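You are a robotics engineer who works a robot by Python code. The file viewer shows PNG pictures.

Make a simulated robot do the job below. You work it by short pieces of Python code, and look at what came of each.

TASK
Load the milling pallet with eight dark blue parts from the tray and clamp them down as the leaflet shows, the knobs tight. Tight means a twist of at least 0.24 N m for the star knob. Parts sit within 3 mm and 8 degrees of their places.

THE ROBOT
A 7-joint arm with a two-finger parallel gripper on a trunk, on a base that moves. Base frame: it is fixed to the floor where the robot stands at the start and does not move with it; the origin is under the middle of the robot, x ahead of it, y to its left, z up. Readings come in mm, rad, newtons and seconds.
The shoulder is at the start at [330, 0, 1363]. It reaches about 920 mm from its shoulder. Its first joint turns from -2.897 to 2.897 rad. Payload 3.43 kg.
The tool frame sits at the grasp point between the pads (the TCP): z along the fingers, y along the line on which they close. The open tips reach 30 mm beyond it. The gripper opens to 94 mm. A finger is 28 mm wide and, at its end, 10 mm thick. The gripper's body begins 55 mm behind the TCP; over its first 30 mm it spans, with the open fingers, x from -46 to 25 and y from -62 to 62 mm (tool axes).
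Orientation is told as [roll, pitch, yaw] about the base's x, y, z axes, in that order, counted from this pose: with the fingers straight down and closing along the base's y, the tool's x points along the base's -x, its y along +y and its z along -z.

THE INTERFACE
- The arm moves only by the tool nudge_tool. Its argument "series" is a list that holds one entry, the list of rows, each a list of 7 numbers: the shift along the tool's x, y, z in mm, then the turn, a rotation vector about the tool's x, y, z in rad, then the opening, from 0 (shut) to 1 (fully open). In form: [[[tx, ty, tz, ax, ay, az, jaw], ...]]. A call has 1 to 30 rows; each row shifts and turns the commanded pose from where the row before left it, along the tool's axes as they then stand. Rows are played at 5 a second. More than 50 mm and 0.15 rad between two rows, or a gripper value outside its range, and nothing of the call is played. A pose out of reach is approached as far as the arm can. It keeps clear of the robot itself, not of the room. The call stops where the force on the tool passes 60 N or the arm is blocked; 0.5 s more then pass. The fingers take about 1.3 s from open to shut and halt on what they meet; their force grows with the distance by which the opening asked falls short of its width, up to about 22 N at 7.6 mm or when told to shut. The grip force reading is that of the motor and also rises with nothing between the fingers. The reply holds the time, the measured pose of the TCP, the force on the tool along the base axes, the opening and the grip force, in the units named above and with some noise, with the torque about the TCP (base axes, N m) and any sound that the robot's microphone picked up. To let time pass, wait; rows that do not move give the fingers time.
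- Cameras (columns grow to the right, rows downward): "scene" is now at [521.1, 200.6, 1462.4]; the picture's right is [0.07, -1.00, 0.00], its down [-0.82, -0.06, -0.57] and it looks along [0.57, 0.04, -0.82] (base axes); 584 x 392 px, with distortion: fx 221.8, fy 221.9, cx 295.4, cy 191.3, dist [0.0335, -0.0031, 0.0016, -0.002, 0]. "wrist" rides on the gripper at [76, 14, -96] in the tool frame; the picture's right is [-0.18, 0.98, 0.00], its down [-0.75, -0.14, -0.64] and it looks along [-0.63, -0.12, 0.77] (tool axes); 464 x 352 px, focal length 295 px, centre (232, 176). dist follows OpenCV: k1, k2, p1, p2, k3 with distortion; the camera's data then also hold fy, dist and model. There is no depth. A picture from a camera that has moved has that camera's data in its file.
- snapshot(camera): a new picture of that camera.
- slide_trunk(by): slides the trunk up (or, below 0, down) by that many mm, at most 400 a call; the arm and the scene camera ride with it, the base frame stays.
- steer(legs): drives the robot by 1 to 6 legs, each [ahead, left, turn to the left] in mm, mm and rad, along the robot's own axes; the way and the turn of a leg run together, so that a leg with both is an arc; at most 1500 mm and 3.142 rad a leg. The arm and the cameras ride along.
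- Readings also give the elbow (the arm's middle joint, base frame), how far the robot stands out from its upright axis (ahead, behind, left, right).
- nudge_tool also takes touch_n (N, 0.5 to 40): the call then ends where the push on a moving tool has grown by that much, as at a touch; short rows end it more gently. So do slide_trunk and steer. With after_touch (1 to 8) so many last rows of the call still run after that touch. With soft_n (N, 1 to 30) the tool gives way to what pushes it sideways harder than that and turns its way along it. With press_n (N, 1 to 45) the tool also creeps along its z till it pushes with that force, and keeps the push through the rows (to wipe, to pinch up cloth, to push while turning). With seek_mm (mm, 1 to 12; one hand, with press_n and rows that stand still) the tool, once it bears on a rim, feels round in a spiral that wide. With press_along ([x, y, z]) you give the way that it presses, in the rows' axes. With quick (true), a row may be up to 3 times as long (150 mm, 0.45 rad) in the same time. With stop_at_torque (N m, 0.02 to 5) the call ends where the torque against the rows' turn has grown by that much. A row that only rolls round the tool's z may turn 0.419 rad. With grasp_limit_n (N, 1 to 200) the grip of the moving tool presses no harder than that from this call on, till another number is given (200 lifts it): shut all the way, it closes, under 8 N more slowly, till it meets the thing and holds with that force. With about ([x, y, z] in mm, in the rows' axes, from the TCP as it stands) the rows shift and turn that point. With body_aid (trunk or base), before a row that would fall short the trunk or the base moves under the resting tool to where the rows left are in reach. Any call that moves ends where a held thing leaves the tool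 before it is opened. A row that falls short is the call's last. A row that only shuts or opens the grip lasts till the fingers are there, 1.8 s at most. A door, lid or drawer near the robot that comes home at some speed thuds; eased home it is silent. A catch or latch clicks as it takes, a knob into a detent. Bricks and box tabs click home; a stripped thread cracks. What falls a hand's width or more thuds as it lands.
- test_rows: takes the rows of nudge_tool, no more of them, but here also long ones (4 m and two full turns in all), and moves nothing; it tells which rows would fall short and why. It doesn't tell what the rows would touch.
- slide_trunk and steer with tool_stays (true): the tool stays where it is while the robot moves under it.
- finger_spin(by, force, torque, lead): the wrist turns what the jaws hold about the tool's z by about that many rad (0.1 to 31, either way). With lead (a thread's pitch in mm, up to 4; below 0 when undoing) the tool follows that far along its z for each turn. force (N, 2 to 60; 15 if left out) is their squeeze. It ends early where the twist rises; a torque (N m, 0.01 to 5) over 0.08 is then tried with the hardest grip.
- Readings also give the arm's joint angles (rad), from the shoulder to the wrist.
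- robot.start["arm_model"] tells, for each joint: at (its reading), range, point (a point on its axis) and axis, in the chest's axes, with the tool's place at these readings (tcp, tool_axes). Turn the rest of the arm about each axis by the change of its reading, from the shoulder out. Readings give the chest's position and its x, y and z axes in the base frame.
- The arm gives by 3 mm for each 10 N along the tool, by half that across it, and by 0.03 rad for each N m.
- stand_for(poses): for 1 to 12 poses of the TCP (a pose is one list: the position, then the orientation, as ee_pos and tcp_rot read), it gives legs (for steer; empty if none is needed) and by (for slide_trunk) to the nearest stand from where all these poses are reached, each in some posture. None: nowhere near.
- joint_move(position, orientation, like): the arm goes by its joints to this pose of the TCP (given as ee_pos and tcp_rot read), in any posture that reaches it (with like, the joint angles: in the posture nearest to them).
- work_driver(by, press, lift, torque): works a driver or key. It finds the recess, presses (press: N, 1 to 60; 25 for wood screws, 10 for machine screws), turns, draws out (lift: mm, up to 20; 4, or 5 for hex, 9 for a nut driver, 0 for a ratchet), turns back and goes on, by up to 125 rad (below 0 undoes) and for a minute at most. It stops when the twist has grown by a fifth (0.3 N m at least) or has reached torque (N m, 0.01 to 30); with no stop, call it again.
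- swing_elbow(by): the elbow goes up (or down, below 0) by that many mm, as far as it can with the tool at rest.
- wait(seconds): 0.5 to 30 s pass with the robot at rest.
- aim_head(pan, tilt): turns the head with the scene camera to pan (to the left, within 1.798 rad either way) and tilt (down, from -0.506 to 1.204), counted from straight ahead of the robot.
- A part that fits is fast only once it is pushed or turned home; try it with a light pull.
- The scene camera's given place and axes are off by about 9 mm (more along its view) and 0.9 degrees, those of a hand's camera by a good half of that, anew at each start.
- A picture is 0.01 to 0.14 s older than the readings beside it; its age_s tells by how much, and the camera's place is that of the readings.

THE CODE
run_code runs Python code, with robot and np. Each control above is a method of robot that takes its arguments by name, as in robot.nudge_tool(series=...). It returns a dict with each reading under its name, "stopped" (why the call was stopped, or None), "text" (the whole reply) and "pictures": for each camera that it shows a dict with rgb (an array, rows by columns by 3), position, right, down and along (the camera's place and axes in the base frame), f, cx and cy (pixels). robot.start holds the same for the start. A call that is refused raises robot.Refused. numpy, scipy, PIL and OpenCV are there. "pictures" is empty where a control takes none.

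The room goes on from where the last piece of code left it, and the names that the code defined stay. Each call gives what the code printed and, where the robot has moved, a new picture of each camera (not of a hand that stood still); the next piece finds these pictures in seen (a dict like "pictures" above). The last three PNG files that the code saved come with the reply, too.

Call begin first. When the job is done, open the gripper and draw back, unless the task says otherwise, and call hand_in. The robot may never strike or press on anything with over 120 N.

Request:
begin()

```text
The code runs in /workdir/runs/start0.
t: 0.0
ee_pos: [551.7, 343.6, 1289.4]
tcp_rot: [0.0, 0.001, 0.001]
wrist_force: [0.1, 0.2, -1.4]
ft_torque: [0.0, -0.04, 0.0]
width: 93.9
grip_force: 0.0
joint angles: [-1.862, 1.499, 1.134, 1.85, -1.623, -2.011, 0.017]
elbow: [254.9, 365.1, 1348.3]
trunk travel left (down, up): [-558.0, 52.0]
robot x, y, heading: [-2.2, 0.6, 0.001]
stands out: [599.0, 450.0, 461.0, 348.0]
chest position: [330.0, 0.2, 1364.1]
chest axes: [[1.0, 0.0, -0.0001], [0.0, 1.0, -0.0002], [0.0001, 0.0002, 1.0]]
head pan, tilt: [0.068, 0.965]
at 0 s; pictures: scene, wrist
```

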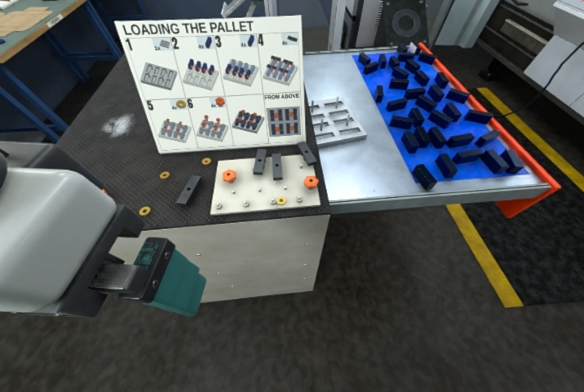

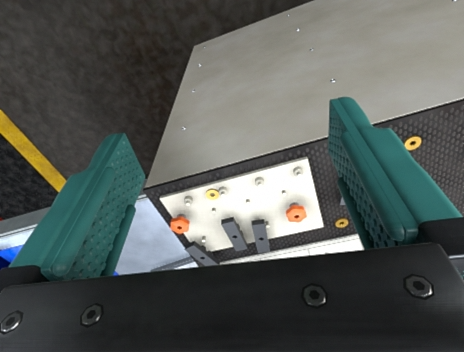

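```python
import numpy as np, cv2
from PIL import Image
s=robot.start
for k,v in s.items():
    if k!='pictures': print(k, v)
for c,p in s['pictures'].items():
    print(c,{k:v for k,v in p.items() if k!='rgb'})
im=s['pictures']['scene']['rgb']
Image.fromarray(im[0:230,100:340]).resize((1200,1150),Image.LANCZOS).save('a.png')
Image.fromarray(im[20:230,280:570]).resize((1450,1050),Image.LANCZOS).save('b.png')
```

```text
stopped None
text t: 0.0
ee_pos: [551.7, 343.6, 1289.4]
tcp_rot: [0.0, 0.001, 0.001]
wrist_force: [0.1, 0.2, -1.4]
ft_torque: [0.0, -0.04, 0.0]
width: 93.9
grip_force: 0.0
joint angles: [-1.862, 1.499, 1.134, 1.85, -1.623, -2.011, 0.017]
elbow: [254.9, 365.1, 1348.3]
trunk travel left (down, up): [-558.0, 52.0]
robot x, y, heading: [-2.2, 0.6, 0.001]
stands out: [599.0, 450.0, 461.0, 348.0]
chest position: [330.0, 0.2, 1364.1]
chest axes: [[1.0, 0.0, -0.0001], [0.0, 1.0, -0.0002], [0.0001, 0.0002, 1.0]]
head pan, tilt: [0.068, 0.965]
t 0.0
ee_pos [551.7, 343.6, 1289.4]
tcp_rot [0.0, 0.001, 0.001]
wrist_force [0.1, 0.2, -1.4]
ft_torque [0.0, -0.04, 0.0]
width 93.9
grip_force 0.0
joint angles [-1.862, 1.499, 1.134, 1.85, -1.623, -2.011, 0.017]
elbow [254.9, 365.1, 1348.3]
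trunk travel left (down, up) [-558.0, 52.0]
robot x, y, heading [-2.2, 0.6, 0.001]
stands out [599.0, 450.0, 461.0, 348.0]
chest position [330.0, 0.2, 1364.1]
chest axes [[1.0, 0.0, -0.0001], [0.0, 1.0, -0.0002], [0.0001, 0.0002, 1.0]]
head pan, tilt [0.068, 0.965]
arm_model {'at': [-1.86244, 1.49906, 1.13429, 1.84953, -1.62298, -2.0101, 0.0171], 'range': [[-2.86234, 2.86234], [-1.15192, 2.16421], [-2.56563, 2.56563], [0.03491, 2.56563], [-2.86234, 2.86234], [-2.00713, 2.00713], [-3.00197, 3.00197]], 'point': [[-0.2, -0.2, 100.3], [-0.1, -0.2, 0.3], [-32.1, 106.1, -7.7], [-74.3, 365.1, -10.5], [19.5, 404.2, 36.1], [223.1, 343.0, 131.2], [223.1, 343.0, 61.2]], 'axis': [[0.0001, 0.0002, -1.0], [0.9578, 0.2875, 0.0001], [-0.2868, 0.9553, -0.0715], [0.4237, 0.0595, -0.9039], [0.905, 0.0154, 0.4252], [0.0171, -0.9999, -0.0001], [-0.0001, 0.0001, -1.0]], 'slides': [False, False, False, False, False, False, False], 'tcp': [223.1, 343.0, -73.8], 'tool_axes': [[-1.0, -0.0001, 0.0001], [-0.0001, 1.0, 0.0001], [-0.0001, 0.0001, -1.0]]}
scene {'position': array([ 521.1,  200.6, 1462.4]), 'right': array([ 6.850e-02, -9.976e-01,  1.000e-04]), 'down': array([-0.8204, -0.0564, -0.569 ]), 'along': array([ 0.5677,  0.0389, -0.8223]), 'f': 221.8, 'cx': 295.4, 'cy': 191.3, 'fy': 221.9, 'dist': array([ 0.0335, -0.0031,  0.0016, -0.002 ,  0.    ]), 'model': 'radial', 'age_s': 0.02}
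wrist {'position': array([ 475.7,  358.9, 1385.4]), 'right': array([1.840e-01, 9.829e-01, 2.000e-04]), 'down': array([ 0.7541, -0.1413,  0.6414]), 'along': array([ 0.6304, -0.118 , -0.7671]), 'f': 295.1, 'cx': 232.0, 'cy': 176.0, 'age_s': 0.043}
at 0 s; pictures: a.png, b.png
```

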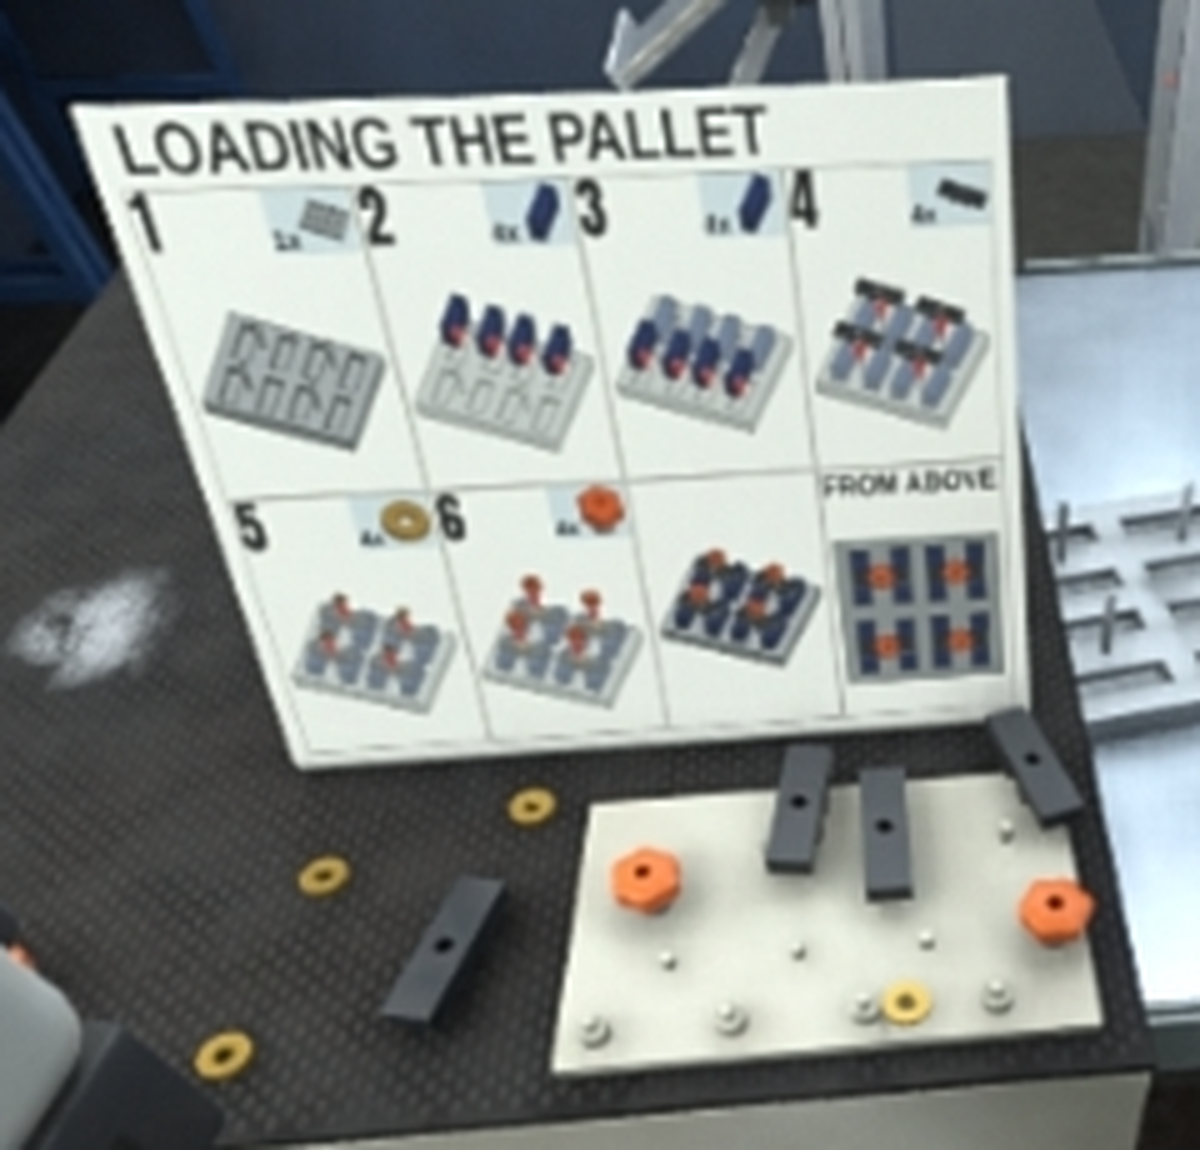

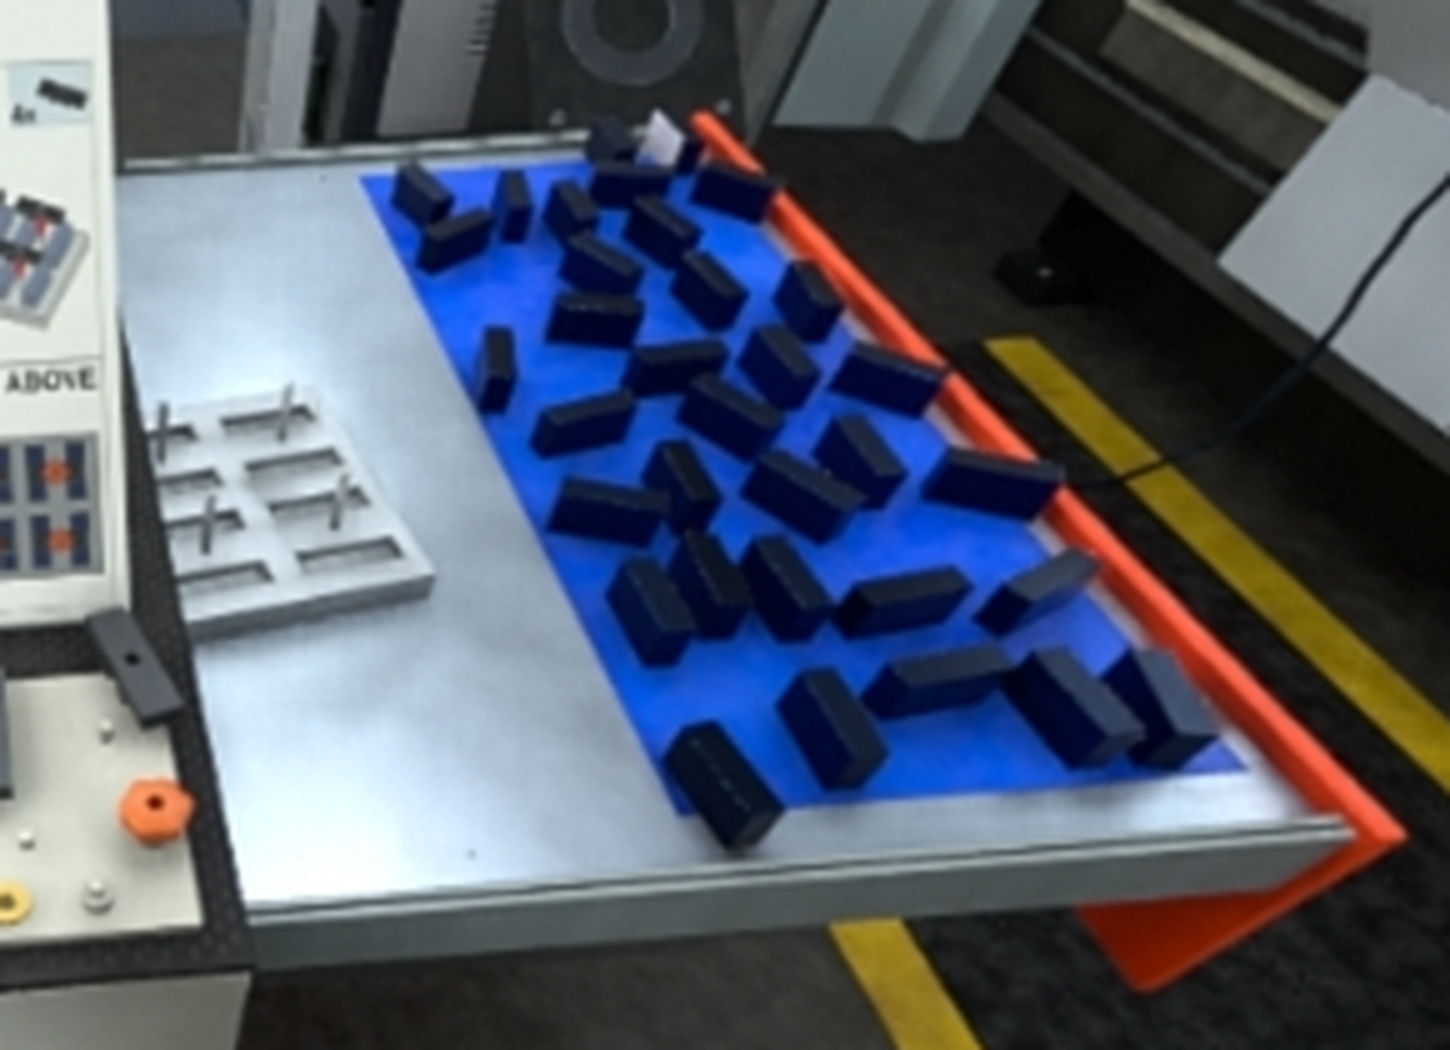

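```python
from scipy.spatial.transform import Rotation as Rot
from scipy.optimize import least_squares
import pickle, time
R0=np.diag([-1.,1,-1])
def rpy2R(rpy): return Rot.from_euler('xyz',rpy).as_matrix()@R0
def R2rpy(R): return Rot.from_matrix(R@R0.T).as_euler('xyz')
def Kd(p):
    K=np.array([[p['f'],0,p['cx']],[0,p.get('fy',p['f']),p['cy']],[0,0,1.]])
    return K,np.array(p.get('dist',np.zeros(5)),float)
def camR(p):
    M=np.array([p['right'],p['down'],p['along']],float).T
    u,_,vt=np.linalg.svd(M); return u@vt
def ray(p,uv):
    K,d=Kd(p)
    n=cv2.undistortPoints(np.array(uv,float).reshape(-1,1,2),K,d).reshape(-1,2)
    v=np.c_[n,np.ones(len(n))]@camR(p).T
    v/=np.linalg.norm(v,axis=1)[:,None]
    return v if np.ndim(uv)>1 else v[0]
def onz(p,uv,z):
    v=ray(p,uv); o=np.array(p['position'],float)
    if v.ndim==1: return o+v*(z-o[2])/v[2]
    return o+v*((z-o[2])/v[:,2])[:,None]
def proj(p,X):
    K,d=Kd(p); X=np.array(X,float)
    Xc=(X.reshape(-1,3)-p['position'])@camR(p)
    uv=cv2.projectPoints(Xc.reshape(-1,1,3),np.zeros(3),np.zeros(3),K,d)[0].reshape(-1,2)
    return uv if X.ndim>1 else uv[0]
def tri(obs):
    A=np.zeros((3,3));b=np.zeros(3)
    for p,uv in obs:
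        v=ray(p,uv);M=np.eye(3)-np.outer(v,v);A+=M;b+=M@p['position']
    X=np.linalg.solve(A,b)
    return X,[np.round(proj(p,X)-uv,1) for p,uv in obs]
np.set_printoptions(precision=3,suppress=True,linewidth=160)
S0=s['pictures']['scene'];W0=s['pictures']['wrist']
print(tri([(S0,(229,175)),(W0,(296,212))]))
print(tri([(S0,(311,181)),(W0,(180,225))]))
print(tri([(S0,(281,200)),(W0,(212,194))]))
print(tri([(S0,(144.5,211)),(W0,(414,143))]))
print(tri([(S0,(330,214)),(W0,(145,187))]))
def crop(p,x0,y0,x1,y1,sc=4,fn='a.png',grid=10,gamma=1.0):
    im=p['rgb'] if isinstance(p,dict) else p
    im=im[y0:y1,x0:x1]
    if gamma!=1: im=(255*(im/255.)**gamma).astype(np.uint8)
    im=cv2.resize(np.ascontiguousarray(im),None,fx=sc,fy=sc,interpolation=cv2.INTER_CUBIC)
    if grid:
        for x in range((x0//grid+1)*grid,x1,grid):
            X=int((x-x0+.5)*sc); cv2.line(im,(X,0),(X,6),(255,255,0),1)
            if x%(2*grid)==0: cv2.putText(im,str(x),(X-12,18),0,.4,(255,255,0),1)
        for y in range((y0//grid+1)*grid,y1,grid):
            Y=int((y-y0+.5)*sc); cv2.line(im,(0,Y),(6,Y),(255,255,0),1)
            if y%(2*grid)==0: cv2.putText(im,str(y),(8,Y+4),0,.4,(255,255,0),1)
    if fn: Image.fromarray(im).save(fn)
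    return im
r=robot.aim_head(pan=0.5,tilt=0.965); print(r['text'])
```

```text
(array([ 867.719,  396.193, 1024.628]), [array([-1.3, -1.9]), array([-2.2, -2.5])])
(array([ 859.621,  187.591, 1028.625]), [array([-1. , -1.9]), array([-1.8, -2.3])])
(array([ 809.752,  257.795, 1012.171]), [array([-1., -2.]), array([-2. , -2.5])])
(array([ 764.065,  576.95 , 1007.085]), [array([-3.1, -3. ]), array([-5.2, -4. ])])
(array([792.644, 136.932, 988.417]), [array([-1., -2.]), array([-1.9, -2.2])])
t: 1.3
ee_pos: [551.7, 343.6, 1289.4]
tcp_rot: [0.0, 0.001, 0.001]
wrist_force: [0.0, -0.1, 0.9]
ft_torque: [-0.01, 0.02, -0.01]
width: 93.9
grip_force: 0.0
joint angles: [-1.862, 1.499, 1.134, 1.85, -1.623, -2.011, 0.017]
elbow: [254.9, 365.1, 1348.3]
trunk travel left (down, up): [-558.0, 52.0]
robot x, y, heading: [-2.2, 0.6, 0.001]
stands out: [599.0, 450.0, 461.0, 348.0]
chest position: [330.0, 0.2, 1364.1]
chest axes: [[1.0, 0.0, -0.0001], [0.0, 1.0, -0.0002], [0.0001, 0.0002, 1.0]]
head pan, tilt: [0.499, 0.965]
at 1 s; pictures: scene, wrist
```

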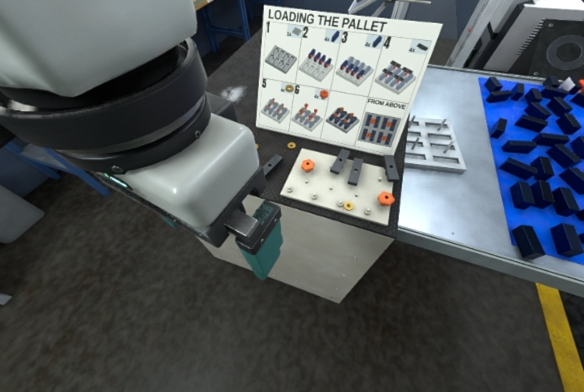

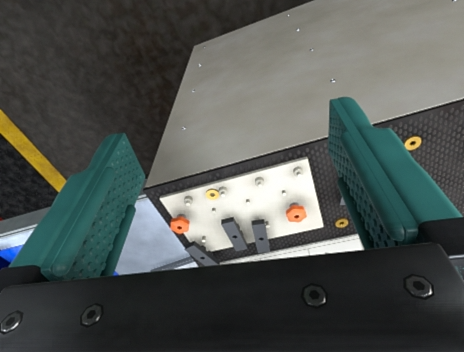

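```python
S1=seen['scene']
last={'r':r}
def st(): return last['r']
def pose():
    r=st(); return np.array(r['ee_pos'],float), rpy2R(r['tcp_rot'])
def keep(r):
    if 'ee_pos' in r: last['r']=r
    if r.get('stopped'): print('STOPPED:',r['stopped'])
    return r
def brief(r=None):
    r=r or st()
    print('t',r['t'],'pos',r['ee_pos'],'rot',r['tcp_rot'],'F',r['wrist_force'],'T',r['ft_torque'],'w',r['width'],'g',r['grip_force'],'q',r['joint angles'],'elb',r['elbow'])
print(S1['position'],S1['along'])
for uv in [(160,153),(305,143),(330,214),(210,214),(215,160),(318,205)]:
    print(uv,onz(S0,uv,1000))
print(tri([(S0,(114,21)),(S1,(264,5))]))
print(tri([(S0,(301,15)),(S1,(442,24))]))
print(tri([(S0,(160,153)),(S1,(255,125))]))
print(tri([(S0,(366,134)),(S1,(465,166))]))
for z in (850,900,950):
    print(z,[onz(S0,uv,z) for uv in [(366,134),(345,97),(416,182),(530,174),(352,55)]])
print(robot.test_rows(series=[[[-200,-100,50,0,0,0,1]]])['text'])
```

```text
[ 511.6  233.1 1462.4] [ 0.499  0.273 -0.822]
(160, 153) [ 946.124  613.83  1000.   ]
(305, 143) [1017.023  205.845 1000.   ]
(330, 214) [ 780.843  136.302 1000.   ]
(210, 214) [ 761.95   418.303 1000.   ]
(215, 160) [ 931.071  453.482 1000.   ]
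(318, 205) [ 803.716  164.879 1000.   ]
(array([1057.498,  614.335, 1273.185]), [array([-0.6, -1. ]), array([0.1, 0.9])])
(array([1148.175,  230.533, 1269.272]), [array([-0.2, -1.2]), array([-0.3,  1.3])])
(array([ 946.162,  613.536, 1005.161]), [array([-0.8, -1.3]), array([0.2, 1.3])])
(array([1040.31 ,   34.706, 1030.923]), [array([-1.1, -1.9]), array([0.6, 2.4])])
850 [array([1246.86 ,  -38.105,  850.   ]), array([1500.522,   32.502,  850.   ]), array([1011.453, -181.3  ,  850.   ]), array([1073.53 , -574.932,  850.   ]), array([1915.202,  -30.207,  850.   ])]
900 [array([1187.605,  -18.616,  900.   ]), array([1420.556,   46.227,  900.   ]), array([ 971.418, -150.12 ,  900.   ]), array([1028.426, -511.613,  900.   ]), array([1801.379,  -11.362,  900.   ])]
950 [array([1128.349,    0.874,  950.   ]), array([1340.59 ,   59.951,  950.   ]), array([ 931.383, -118.939,  950.   ]), array([ 983.322, -448.294,  950.   ]), array([1687.556,    7.482,  950.   ])]
would fall short: row 1 (row 1: the arm would meet the robot's body; short by 136.0 mm and 0.0 rad; another posture of the arm reaches the last pose; with body_aid the robot looks for a place from which the rows are in reach)
at 1 s; pictures: scene, wrist
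```

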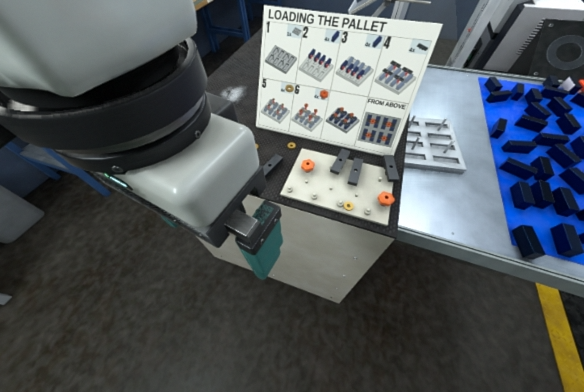

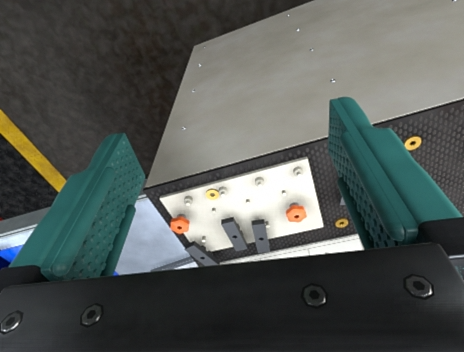

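```python
AM=s['arm_model']
def fk(q,full=False):
    Rr=np.eye(3);t=np.zeros(3);pts=[]
    for i in range(7):
        a=np.array(AM['axis'][i]);a=a/np.linalg.norm(a);p=np.array(AM['point'][i])
        pts.append(Rr@p+t)
        Ri=Rot.from_rotvec(a*(q[i]-AM['at'][i])).as_matrix()
        t=Rr@(p-Ri@p)+t;Rr=Rr@Ri
    P=Rr@np.array(AM['tcp'])+t;Rt=Rr@np.array(AM['tool_axes']).T
    return (P,Rt,np.array(pts)) if full else (P,Rt)
print(fk(np.zeros(7),True))
ims=[]
for pan,tilt in [(-0.5,0.8),(-1.4,0.8),(0.0,1.204),(-0.3,0.3)]:
    keep(robot.aim_head(pan=pan,tilt=tilt)); p=robot.snapshot(camera='scene')['pictures']['scene']; ims.append(p); print(p['position'],p['along'])
look0=ims
Image.fromarray(np.vstack([np.hstack([ims[0]['rgb'],ims[1]['rgb']]),np.hstack([ims[2]['rgb'],ims[3]['rgb']])])).save('a.png')
```

```text
(array([  -0.127,  -64.625, -904.798]), array([[-1., -0.,  0.],
       [-0.,  1.,  0.],
       [-0.,  0., -1.]]), array([[  -0.2  ,   -0.2  ,  100.3  ],
       [  -0.235,   -0.26 ,    0.3  ],
       [  -0.265,   -0.143, -111.   ],
       [  37.311,   -0.137, -370.726],
       [  -0.219,   -0.057, -476.037],
       [  -0.2  ,  -64.66 , -699.798],
       [  -0.175,  -64.648, -769.798]]))
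[ 521.   152.4 1476.5] [ 0.613 -0.333 -0.716]
[ 457.4  106.9 1476.6] [ 0.118 -0.688 -0.716]
[ 502.6  195.1 1445.9] [ 0.361 -0.001 -0.933]
[ 543.   163.8 1526.4] [ 0.913 -0.284 -0.294]
at 8 s; pictures: scene, wrist, a.png
```

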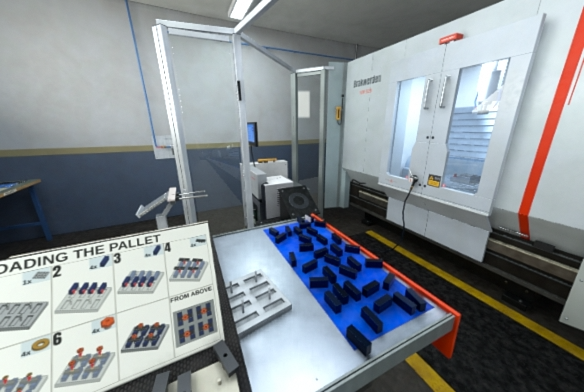

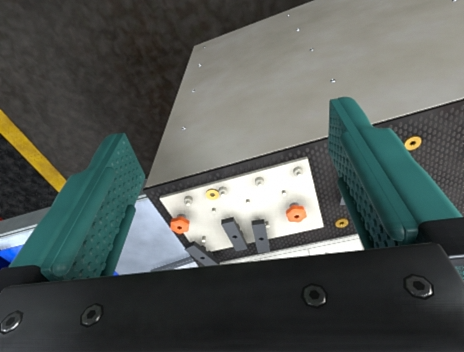

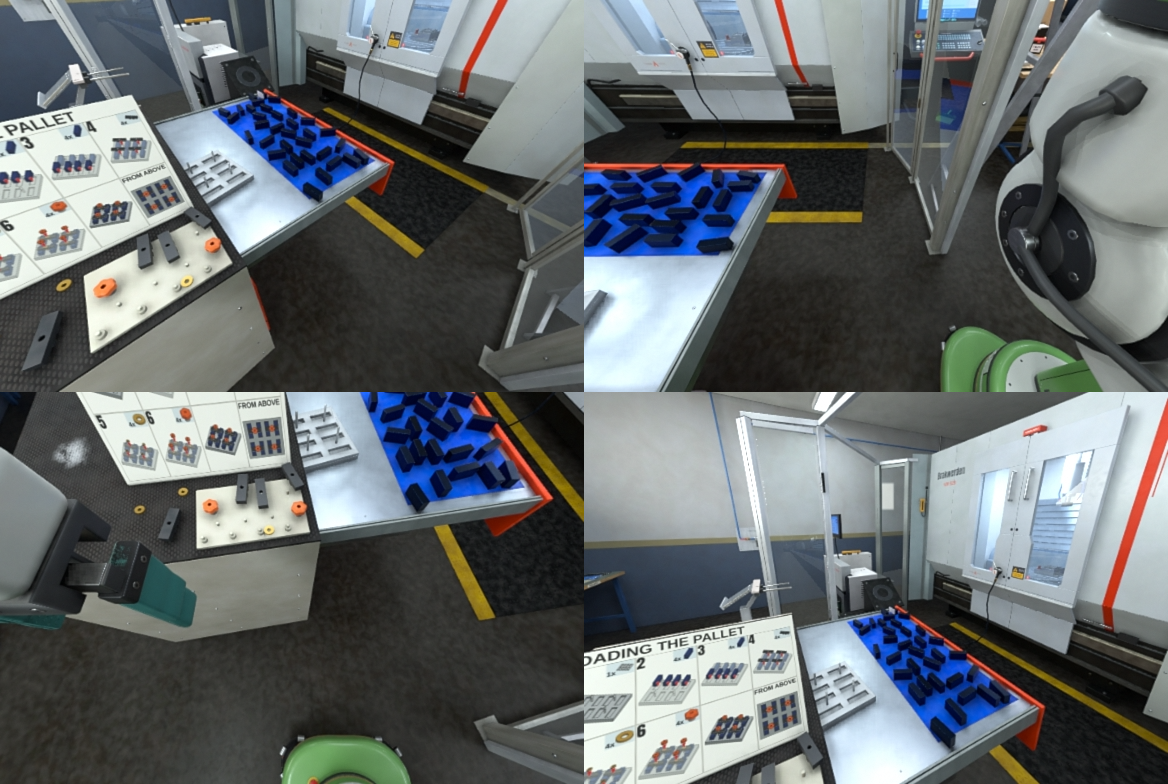

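```python
L=look0
print('fence',onz(L[0],(480,350),0),onz(L[2],(477,330),0),onz(L[1],(932-584,250),0),onz(L[0],(520,265),0))
print('cab',onz(L[2],(306,620-392),0),onz(L[2],(185,645-392),0),onz(L[0],(273,348),0))
print('wheel',onz(L[2],(345,736-392),200))
print('pallet corner',tri([(S0,(366.5,135)),(S1,(465,166)),(L[0],(252,176)),(L[2],(357,455-392)),(L[3],(291,303))]))
print('drawer corner',tri([(S0,(561,186)),(L[0],(394,163)),(L[1],(784-584,166)),(L[2],(552,498-392)),(L[3],(460,313))]))
print('cab corner',tri([(S0,(330,214)),(S1,(396,238)),(L[0],(247,268)),(L[2],(319,541-392))]))
crop(L[0],160,80,400,270,5,'a.png')
crop(L[2],130,0,400,170,5,'b.png')
```

```text
fence [ 265.427 -842.275    0.   ] [ 245.263 -806.574    0.   ] [ 216.537 -782.556    0.   ] [  427.587 -1559.061     0.   ]
cab [804.047 124.895   0.   ] [651.077 882.467   0.   ] [796.567 139.933   0.   ]
wheel [217.303 -38.649 200.   ]
pallet corner (array([1107.112,    7.621,  965.133]), [array([-0.7, -0.3]), array([-1.2,  5.3]), array([-0.5, -2.4]), array([ 1. , -2.9]), array([-1.4,  1.1])])
drawer corner (array([ 900.991, -444.712,  989.103]), [array([-1.1,  3.4]), array([-0.8, -1.1]), array([-3.1, -4.1]), array([0.2, 2.3]), array([-1. ,  2.9])])
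cab corner (array([ 750.   ,  143.751, 1052.436]), [array([-0.1,  0.6]), array([-1.1,  3.3]), array([-2.6, -2.2]), array([ 1.2, -0.9])])
at 8 s; pictures: a.png, b.png
```

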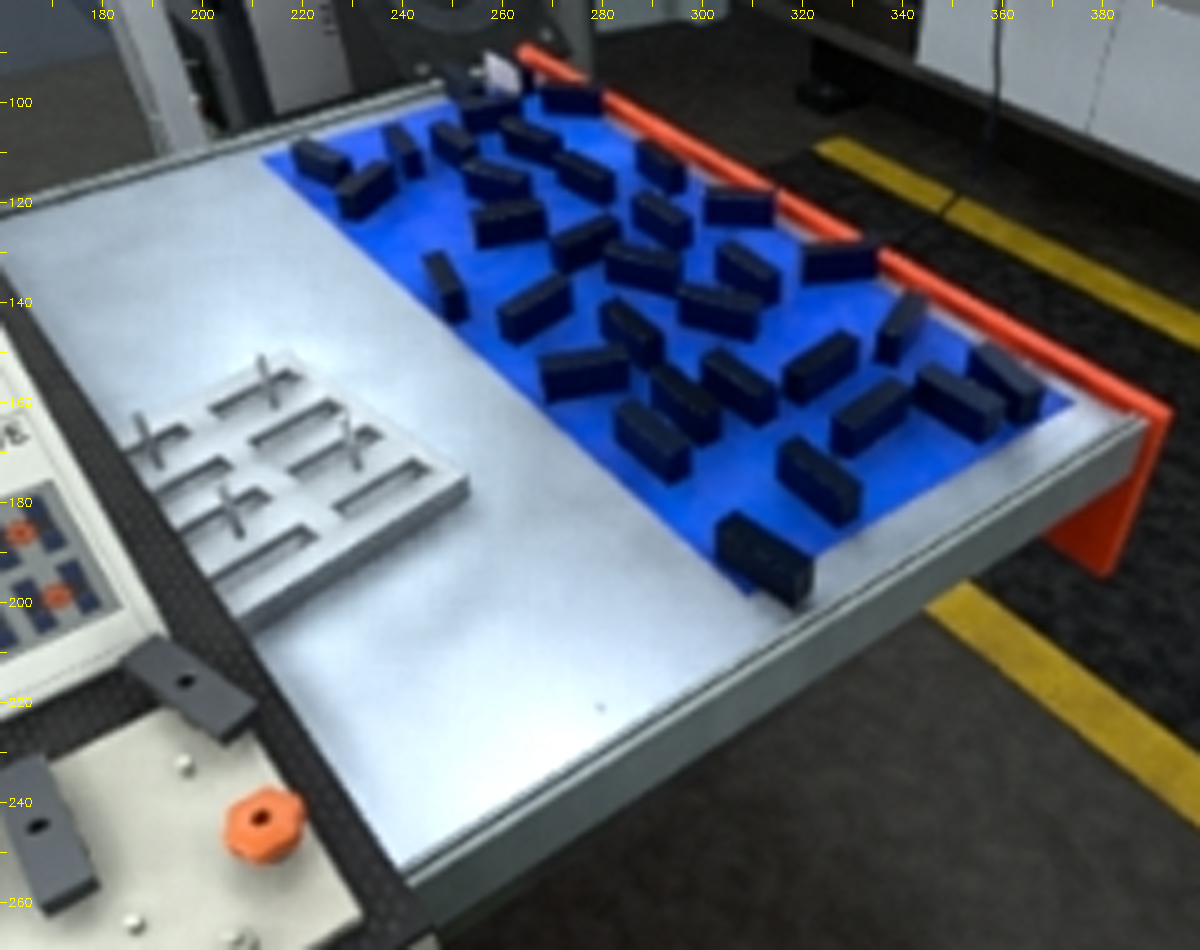

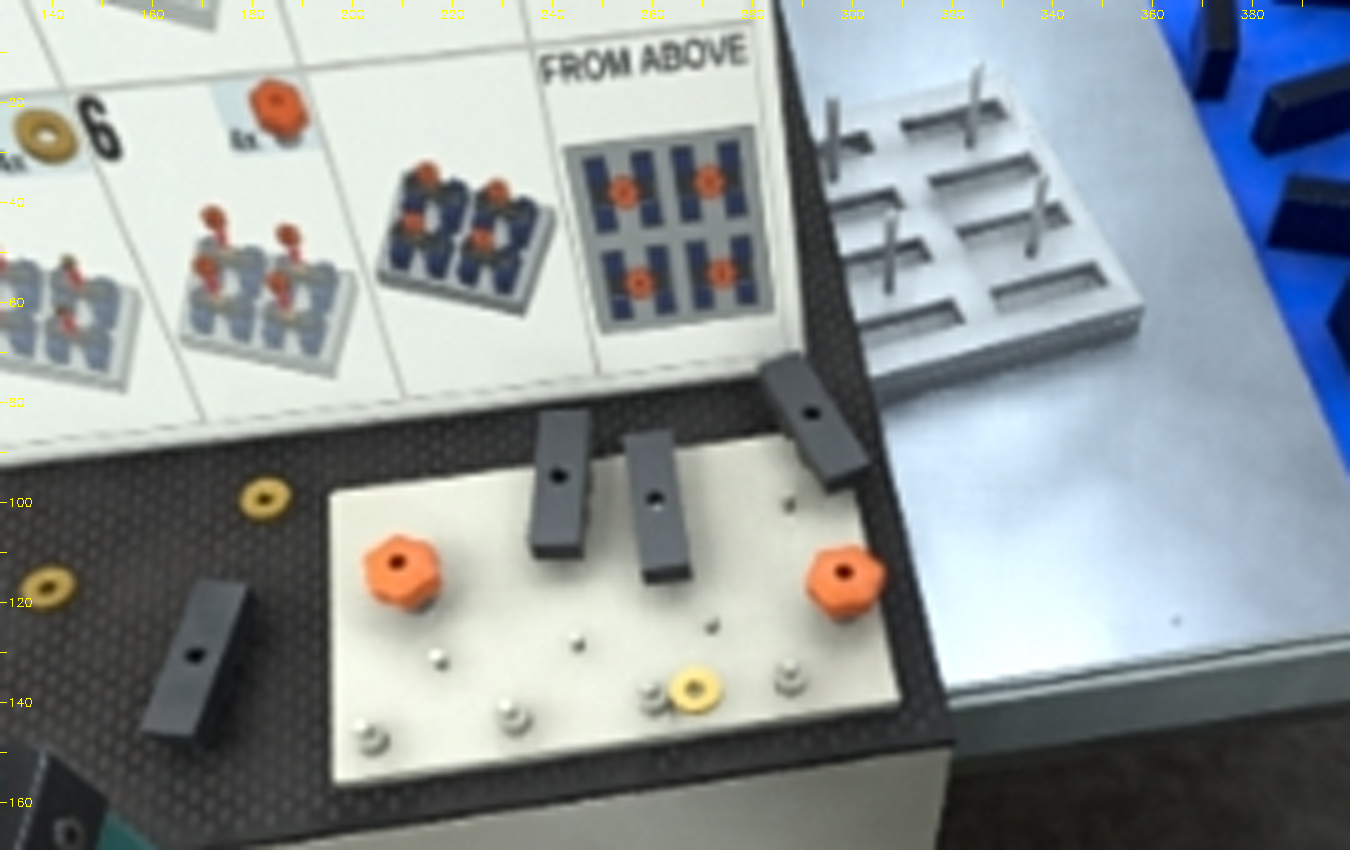

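```python
RNG=np.array(AM['range'])
def chest(r=None):
    r=r or st(); return np.array(r['chest position'],float), np.array(r['chest axes'],float).T
def ik(P,R,q0,wq=0.5,ch=None,fix=None):
    c,C=ch or chest()
    Pl=C.T@(np.array(P)-c);Rl=C.T@R
    def f(q):
        p,r_=fk(q)
        e=[p-Pl,300*Rot.from_matrix(r_@Rl.T).as_rotvec(),wq*(q-q0)]
        if fix: e.append([300*(q[i]-v) for i,v in fix.items()])
        return np.concatenate(e)
    so=least_squares(f,np.clip(q0,RNG[:,0]+1e-3,RNG[:,1]-1e-3),bounds=(RNG[:,0],RNG[:,1]))
    e=f(so.x)
    return so.x,np.linalg.norm(e[:3]),np.linalg.norm(e[3:6])/300,(fk(so.x,True)[2]@C.T+c)
for P in [(700,0,1200),(750,250,1150),(850,250,1050),(950,0,1000)]:
  for q3 in [0,-0.5,-1.0,-1.5,-2.0]:
    q,e,er,pts=ik(P,R0,np.array([0.5,1.0,q3,1.5,0.5,-1.5,0]),fix={2:q3})
    print(P,q.round(2),round(e,1),round(er,3),pts[3].round(0))
```

```text
(700, 0, 1200) [-0.24  0.1   0.    2.4  -0.17 -2.01  0.13] 135.8 0.508 [400.  17. 999.]
(700, 0, 1200) [ 0.26  0.08 -0.5   2.43 -0.09 -2.01  0.19] 136.4 0.508 [396.   1. 997.]
(700, 0, 1200) [ 1.    1.27 -1.13  2.46  1.73 -2.01  1.43] 30.2 0.074 [ 553. -283. 1269.]
(700, 0, 1200) [ 1.07  1.72 -1.5   2.45  1.72 -1.5   1.38] 0.0 0.0 [ 538. -304. 1423.]
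(700, 0, 1200) [ 0.94  2.16 -1.91  2.43  1.76 -0.93  1.33] 37.3 0.007 [ 545. -232. 1562.]
(750, 250, 1150) [-0.72  0.54  0.03  1.77 -0.14 -2.01  0.61] 102.0 0.316 [ 497.  145. 1064.]
(750, 250, 1150) [-0.2   0.58 -0.56  1.84  0.38 -2.01  0.95] 101.5 0.304 [ 552.   65. 1072.]
(750, 250, 1150) [ 0.24  1.08 -1.14  1.98  1.27 -2.01  1.55] 21.0 0.12 [ 662.  -48. 1203.]
(750, 250, 1150) [ 0.34  1.44 -1.5   2.04  1.48 -1.69  1.7 ] 0.0 0.0 [ 689.  -87. 1318.]
(750, 250, 1150) [ 0.22  2.05 -2.    2.04  1.87 -1.    1.63] 0.0 0.0 [ 665.  -38. 1523.]
(850, 250, 1050) [-0.57  0.74  0.01  1.32 -0.03 -2.01  0.55] 28.6 0.051 [ 564.  148. 1115.]
(850, 250, 1050) [-0.24  0.74 -0.51  1.42  0.38 -2.01  0.81] 27.1 0.051 [ 593.   82. 1113.]
(850, 250, 1050) [ 0.07  0.88 -1.    1.56  0.79 -1.99  1.11] 0.0 0.0 [ 630.   12. 1144.]
(850, 250, 1050) [ 0.24  1.22 -1.5   1.61  1.23 -1.65  1.34] 0.0 0.0 [ 678.  -48. 1241.]
(850, 250, 1050) [ 0.17  1.68 -2.    1.63  1.67 -1.14  1.41] 0.0 0.0 [ 701.  -30. 1390.]
(950, 0, 1000) [-0.1  0.8 -0.   1.1 -0.  -1.9  0.1] 0.0 0.0 [ 621.   31. 1134.]
(950, 0, 1000) [ 0.16  0.81 -0.5   1.18  0.37 -1.9   0.33] 0.0 0.0 [ 619.  -29. 1131.]
(950, 0, 1000) [ 0.41  0.92 -1.    1.26  0.76 -1.8   0.55] 0.0 0.0 [ 625.  -95. 1157.]
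(950, 0, 1000) [ 0.56  1.19 -1.5   1.32  1.18 -1.54  0.75] 0.0 0.0 [ 642. -152. 1229.]
(950, 0, 1000) [ 0.51  1.54 -2.    1.34  1.64 -1.15  0.82] 0.0 0.0 [ 670. -150. 1338.]
at 8 s; pictures: none, as the robot has not moved
```

```python
keep(robot.aim_head(pan=0.0,tilt=0.95))
P=(720,60,1220)
q,e,er,pts=ik(P,R0,np.array([0.9,1.6,-1.6,2.3,1.6,-1.5,1.4]),fix={2:-1.6}); print(q,e,er,pts[3])
try:
    r=keep(robot.joint_move(position=list(P),orientation=[0,0,0],like=q.tolist())); print(r['text'])
except robot.Refused as ex: print('refused',ex)
```

```text
[ 0.883  2.    -1.6    2.357  1.865 -1.252  1.42 ] 0.0012313713577263535 1.0895651229809226e-06 [ 573.145 -237.172 1517.928]
refused it found no way there; nothing moved
at 10 s; pictures: scene, wrist
```

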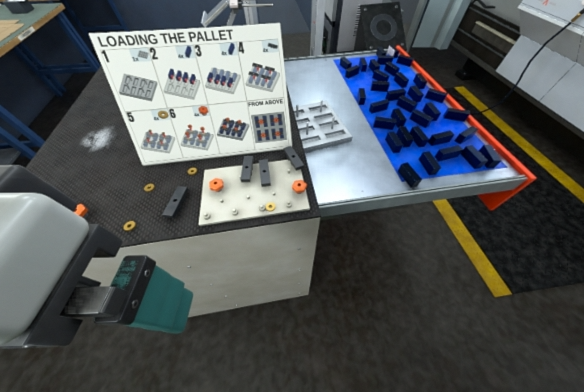

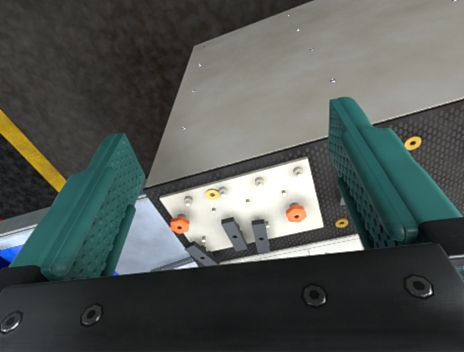

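```python
G={'jaw':1.0}
def mkrows(wps,jaw=None,step=45,astep=0.14,start=None):
    jaw=G['jaw'] if jaw is None else jaw
    P,R=start or pose(); rows=[]
    for (P1,R1) in wps:
        P1=np.array(P1,float); R1=R if R1 is None else R1
        rv=Rot.from_matrix(R.T@R1).as_rotvec()
        n=max(1,int(np.ceil(np.linalg.norm(P1-P)/step)),int(np.ceil(np.linalg.norm(rv)/astep)))
        d=(P1-P)/n; dR=Rot.from_rotvec(rv/n).as_matrix()
        for i in range(n):
            rows.append([float(x) for x in list(R.T@d)+list(rv/n)]+[float(jaw)]); R=R@dR
        P=P1
    return rows
def test(wps):
    rows=mkrows(wps,step=4000,astep=3)
    return robot.test_rows(series=[rows])['text']
for wps in [[((620,343,1100),R0),((680,0,1080),R0)],
            [((700,343,1130),R0),((760,0,1130),R0)],
            [((800,343,1150),R0),((820,0,1150),R0)],
            [((551,343,1050),R0),((640,0,1000),R0)]]:
    print(test(wps))
```

```text
every row is in reach
every row is in reach
every row is in reach
every row is in reach
at 10 s; pictures: scene, wrist
```

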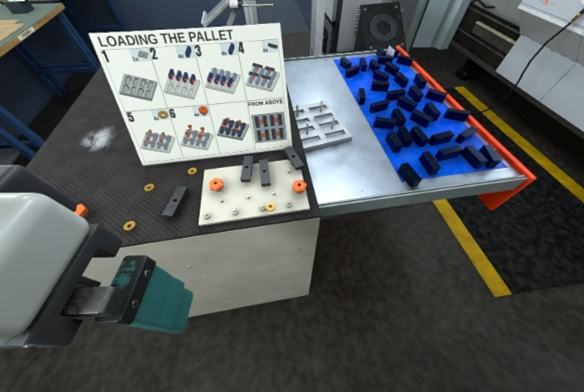

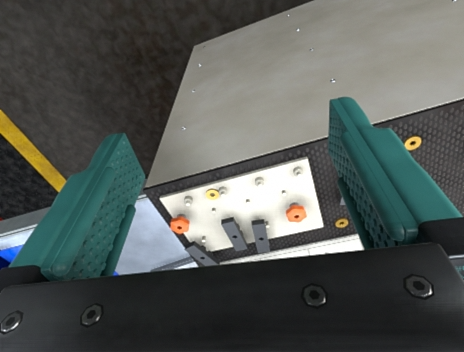

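```python
def run(rows,**kw):
    r=None
    for i in range(0,len(rows),30):
        r=keep(robot.nudge_tool(series=[rows[i:i+30]],**kw))
        if r.get('stopped'): break
    return r
def go(P,R=None,jaw=None,step=45,astep=0.14,**kw):
    if jaw is not None: G['jaw']=jaw
    return run(mkrows([(P,R)],step=step,astep=astep),**kw)
def path(wps,jaw=None,step=45,astep=0.14,**kw):
    if jaw is not None: G['jaw']=jaw
    return run(mkrows(wps,step=step,astep=astep),**kw)
def snap(c='wrist'):
    r=robot.snapshot(camera=c); p=r['pictures'][c]
    p=dict(p); p['P'],p['R']=pose(); p['base']=st()['robot x, y, heading']; p['cam']=c; p['w']=st()['width']
    return p
r=go((700,343,1160),R0); print(r['text']); print(r['pictures'].keys())
```

```text
t: 11.0
ee_pos: [701.6, 344.3, 1159.4]
tcp_rot: [-0.001, 0.005, 0.0]
wrist_force: [-1.0, 0.3, -0.3]
ft_torque: [0.02, -0.02, -0.02]
width: 93.9
grip_force: 0.0
joint angles: [-1.55, 1.442, 1.44, 1.555, -1.44, -1.702, 0.01]
elbow: [374.7, 367.3, 1327.3]
joints allow a turn about the tool's z of: [0.175, -2.967]
trunk travel left (down, up): [-558.0, 52.0]
robot x, y, heading: [-2.2, 0.6, 0.001]
stands out: [748.0, 450.0, 465.0, 348.0]
chest position: [329.9, -0.6, 1371.1]
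chest axes: [[1.0, 0.0001, 0.0], [-0.0001, 1.0, -0.0002], [0.0, 0.0002, 1.0]]
head pan, tilt: [0.0, 0.948]
dict_keys([])
at 11 s; pictures: scene, wrist
```

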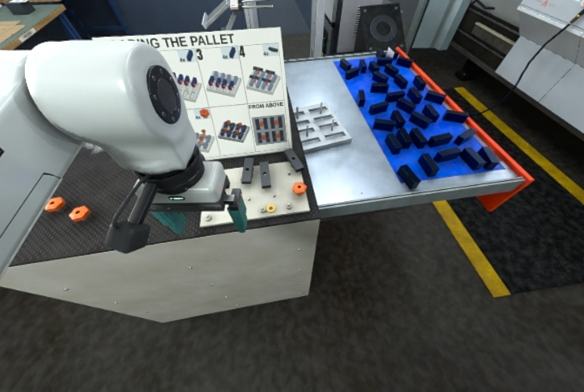

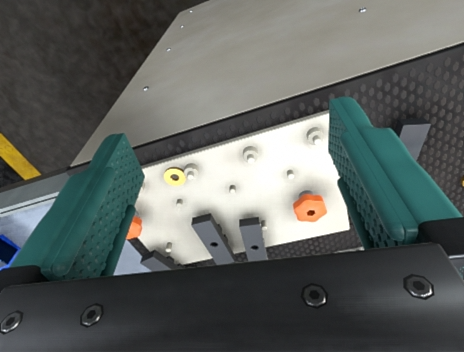

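```python
Wa=snap(); Sa=snap('scene')
R=rpy2R([0,-0.75,0])
print(R)
print(test([((830,400,1210),R)]))
r=go((830,400,1210),R); brief()
Wb=snap()
Image.fromarray(Wb['rgb'][::-1,::-1]).resize((1392,1056),Image.LANCZOS).save('a.png')
```

```text
[[-0.732  0.     0.682]
 [ 0.     1.     0.   ]
 [-0.682  0.    -0.732]]
every row is in reach
t 12.7 pos [830.6, 400.0, 1211.0] rot [-0.001, -0.749, -0.004] F [-0.3, -0.3, 0.9] T [-0.01, 0.0, -0.03] w 93.9 g 0.1 q [-1.532, 1.26, 1.183, 1.422, -1.363, -1.157, 0.246] elb [378.4, 356.6, 1263.5]
at 13 s; pictures: scene, wrist, a.png
```

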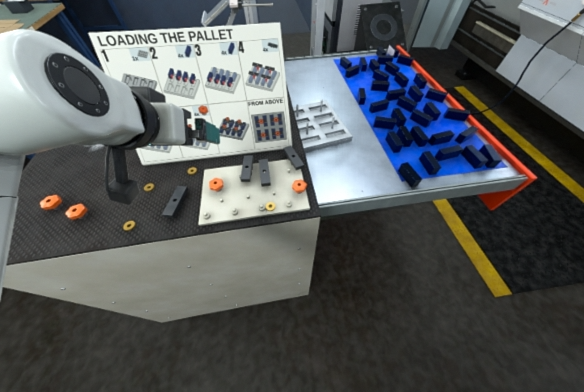

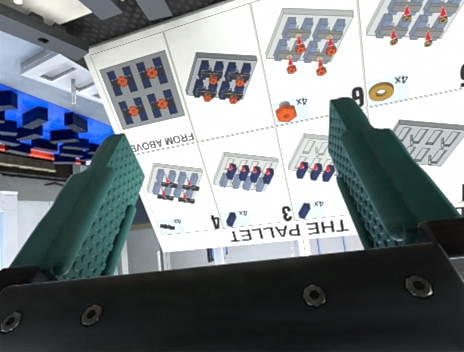

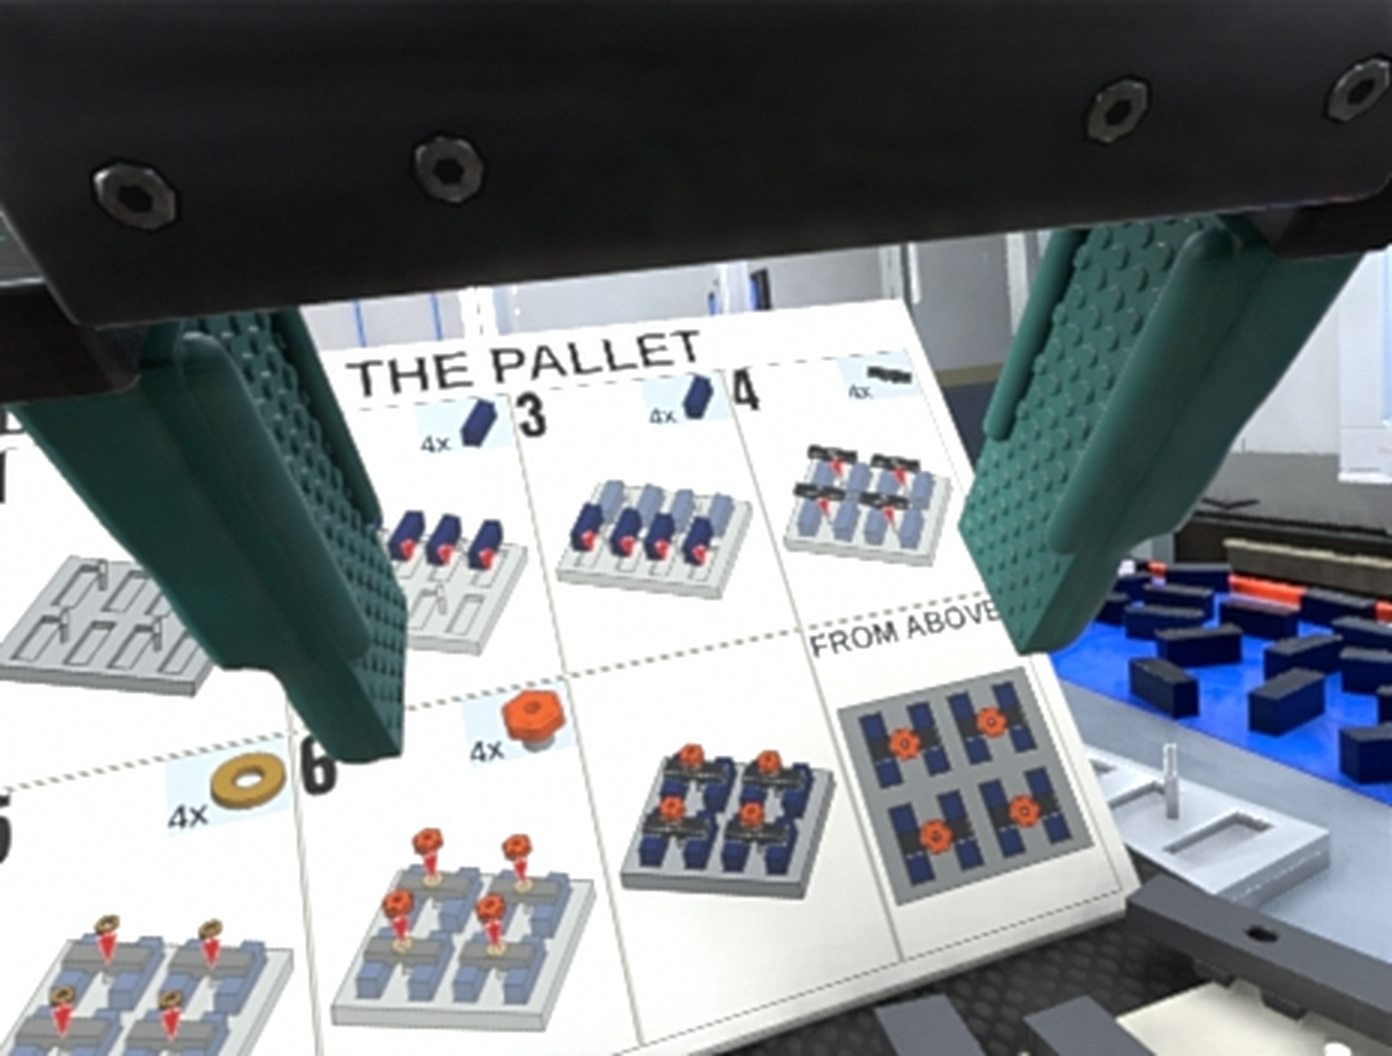

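```python
r=go((960,330,1250),rpy2R([0,-0.75,0])); brief()
Wc=snap()
Image.fromarray(Wc['rgb'][:260][::-1,::-1]).resize((1392,780),Image.LANCZOS).save('a.png')
r=go((930,310,1170),rpy2R([0,-0.65,0])); brief()
Wd=snap()
Image.fromarray(Wd['rgb'][:260][::-1,::-1]).resize((1392,780),Image.LANCZOS).save('b.png')
```

```text
t 14.0 pos [957.8, 330.4, 1249.6] rot [-0.003, -0.754, 0.005] F [-0.1, -0.2, 0.4] T [-0.02, -0.01, -0.01] w 93.9 g 0.2 q [-1.183, 1.377, 1.145, 1.18, -1.292, -1.126, 0.103] elb [497.4, 327.4, 1308.6]
t 14.8 pos [929.9, 308.4, 1169.3] rot [0.008, -0.654, 0.001] F [0.2, 0.3, -0.1] T [0.01, -0.01, -0.02] w 93.9 g 0.0 q [-1.243, 1.307, 1.272, 1.3, -1.236, -1.122, 0.016] elb [478.2, 329.3, 1279.8]
at 15 s; pictures: scene, wrist, a.png, b.png
```

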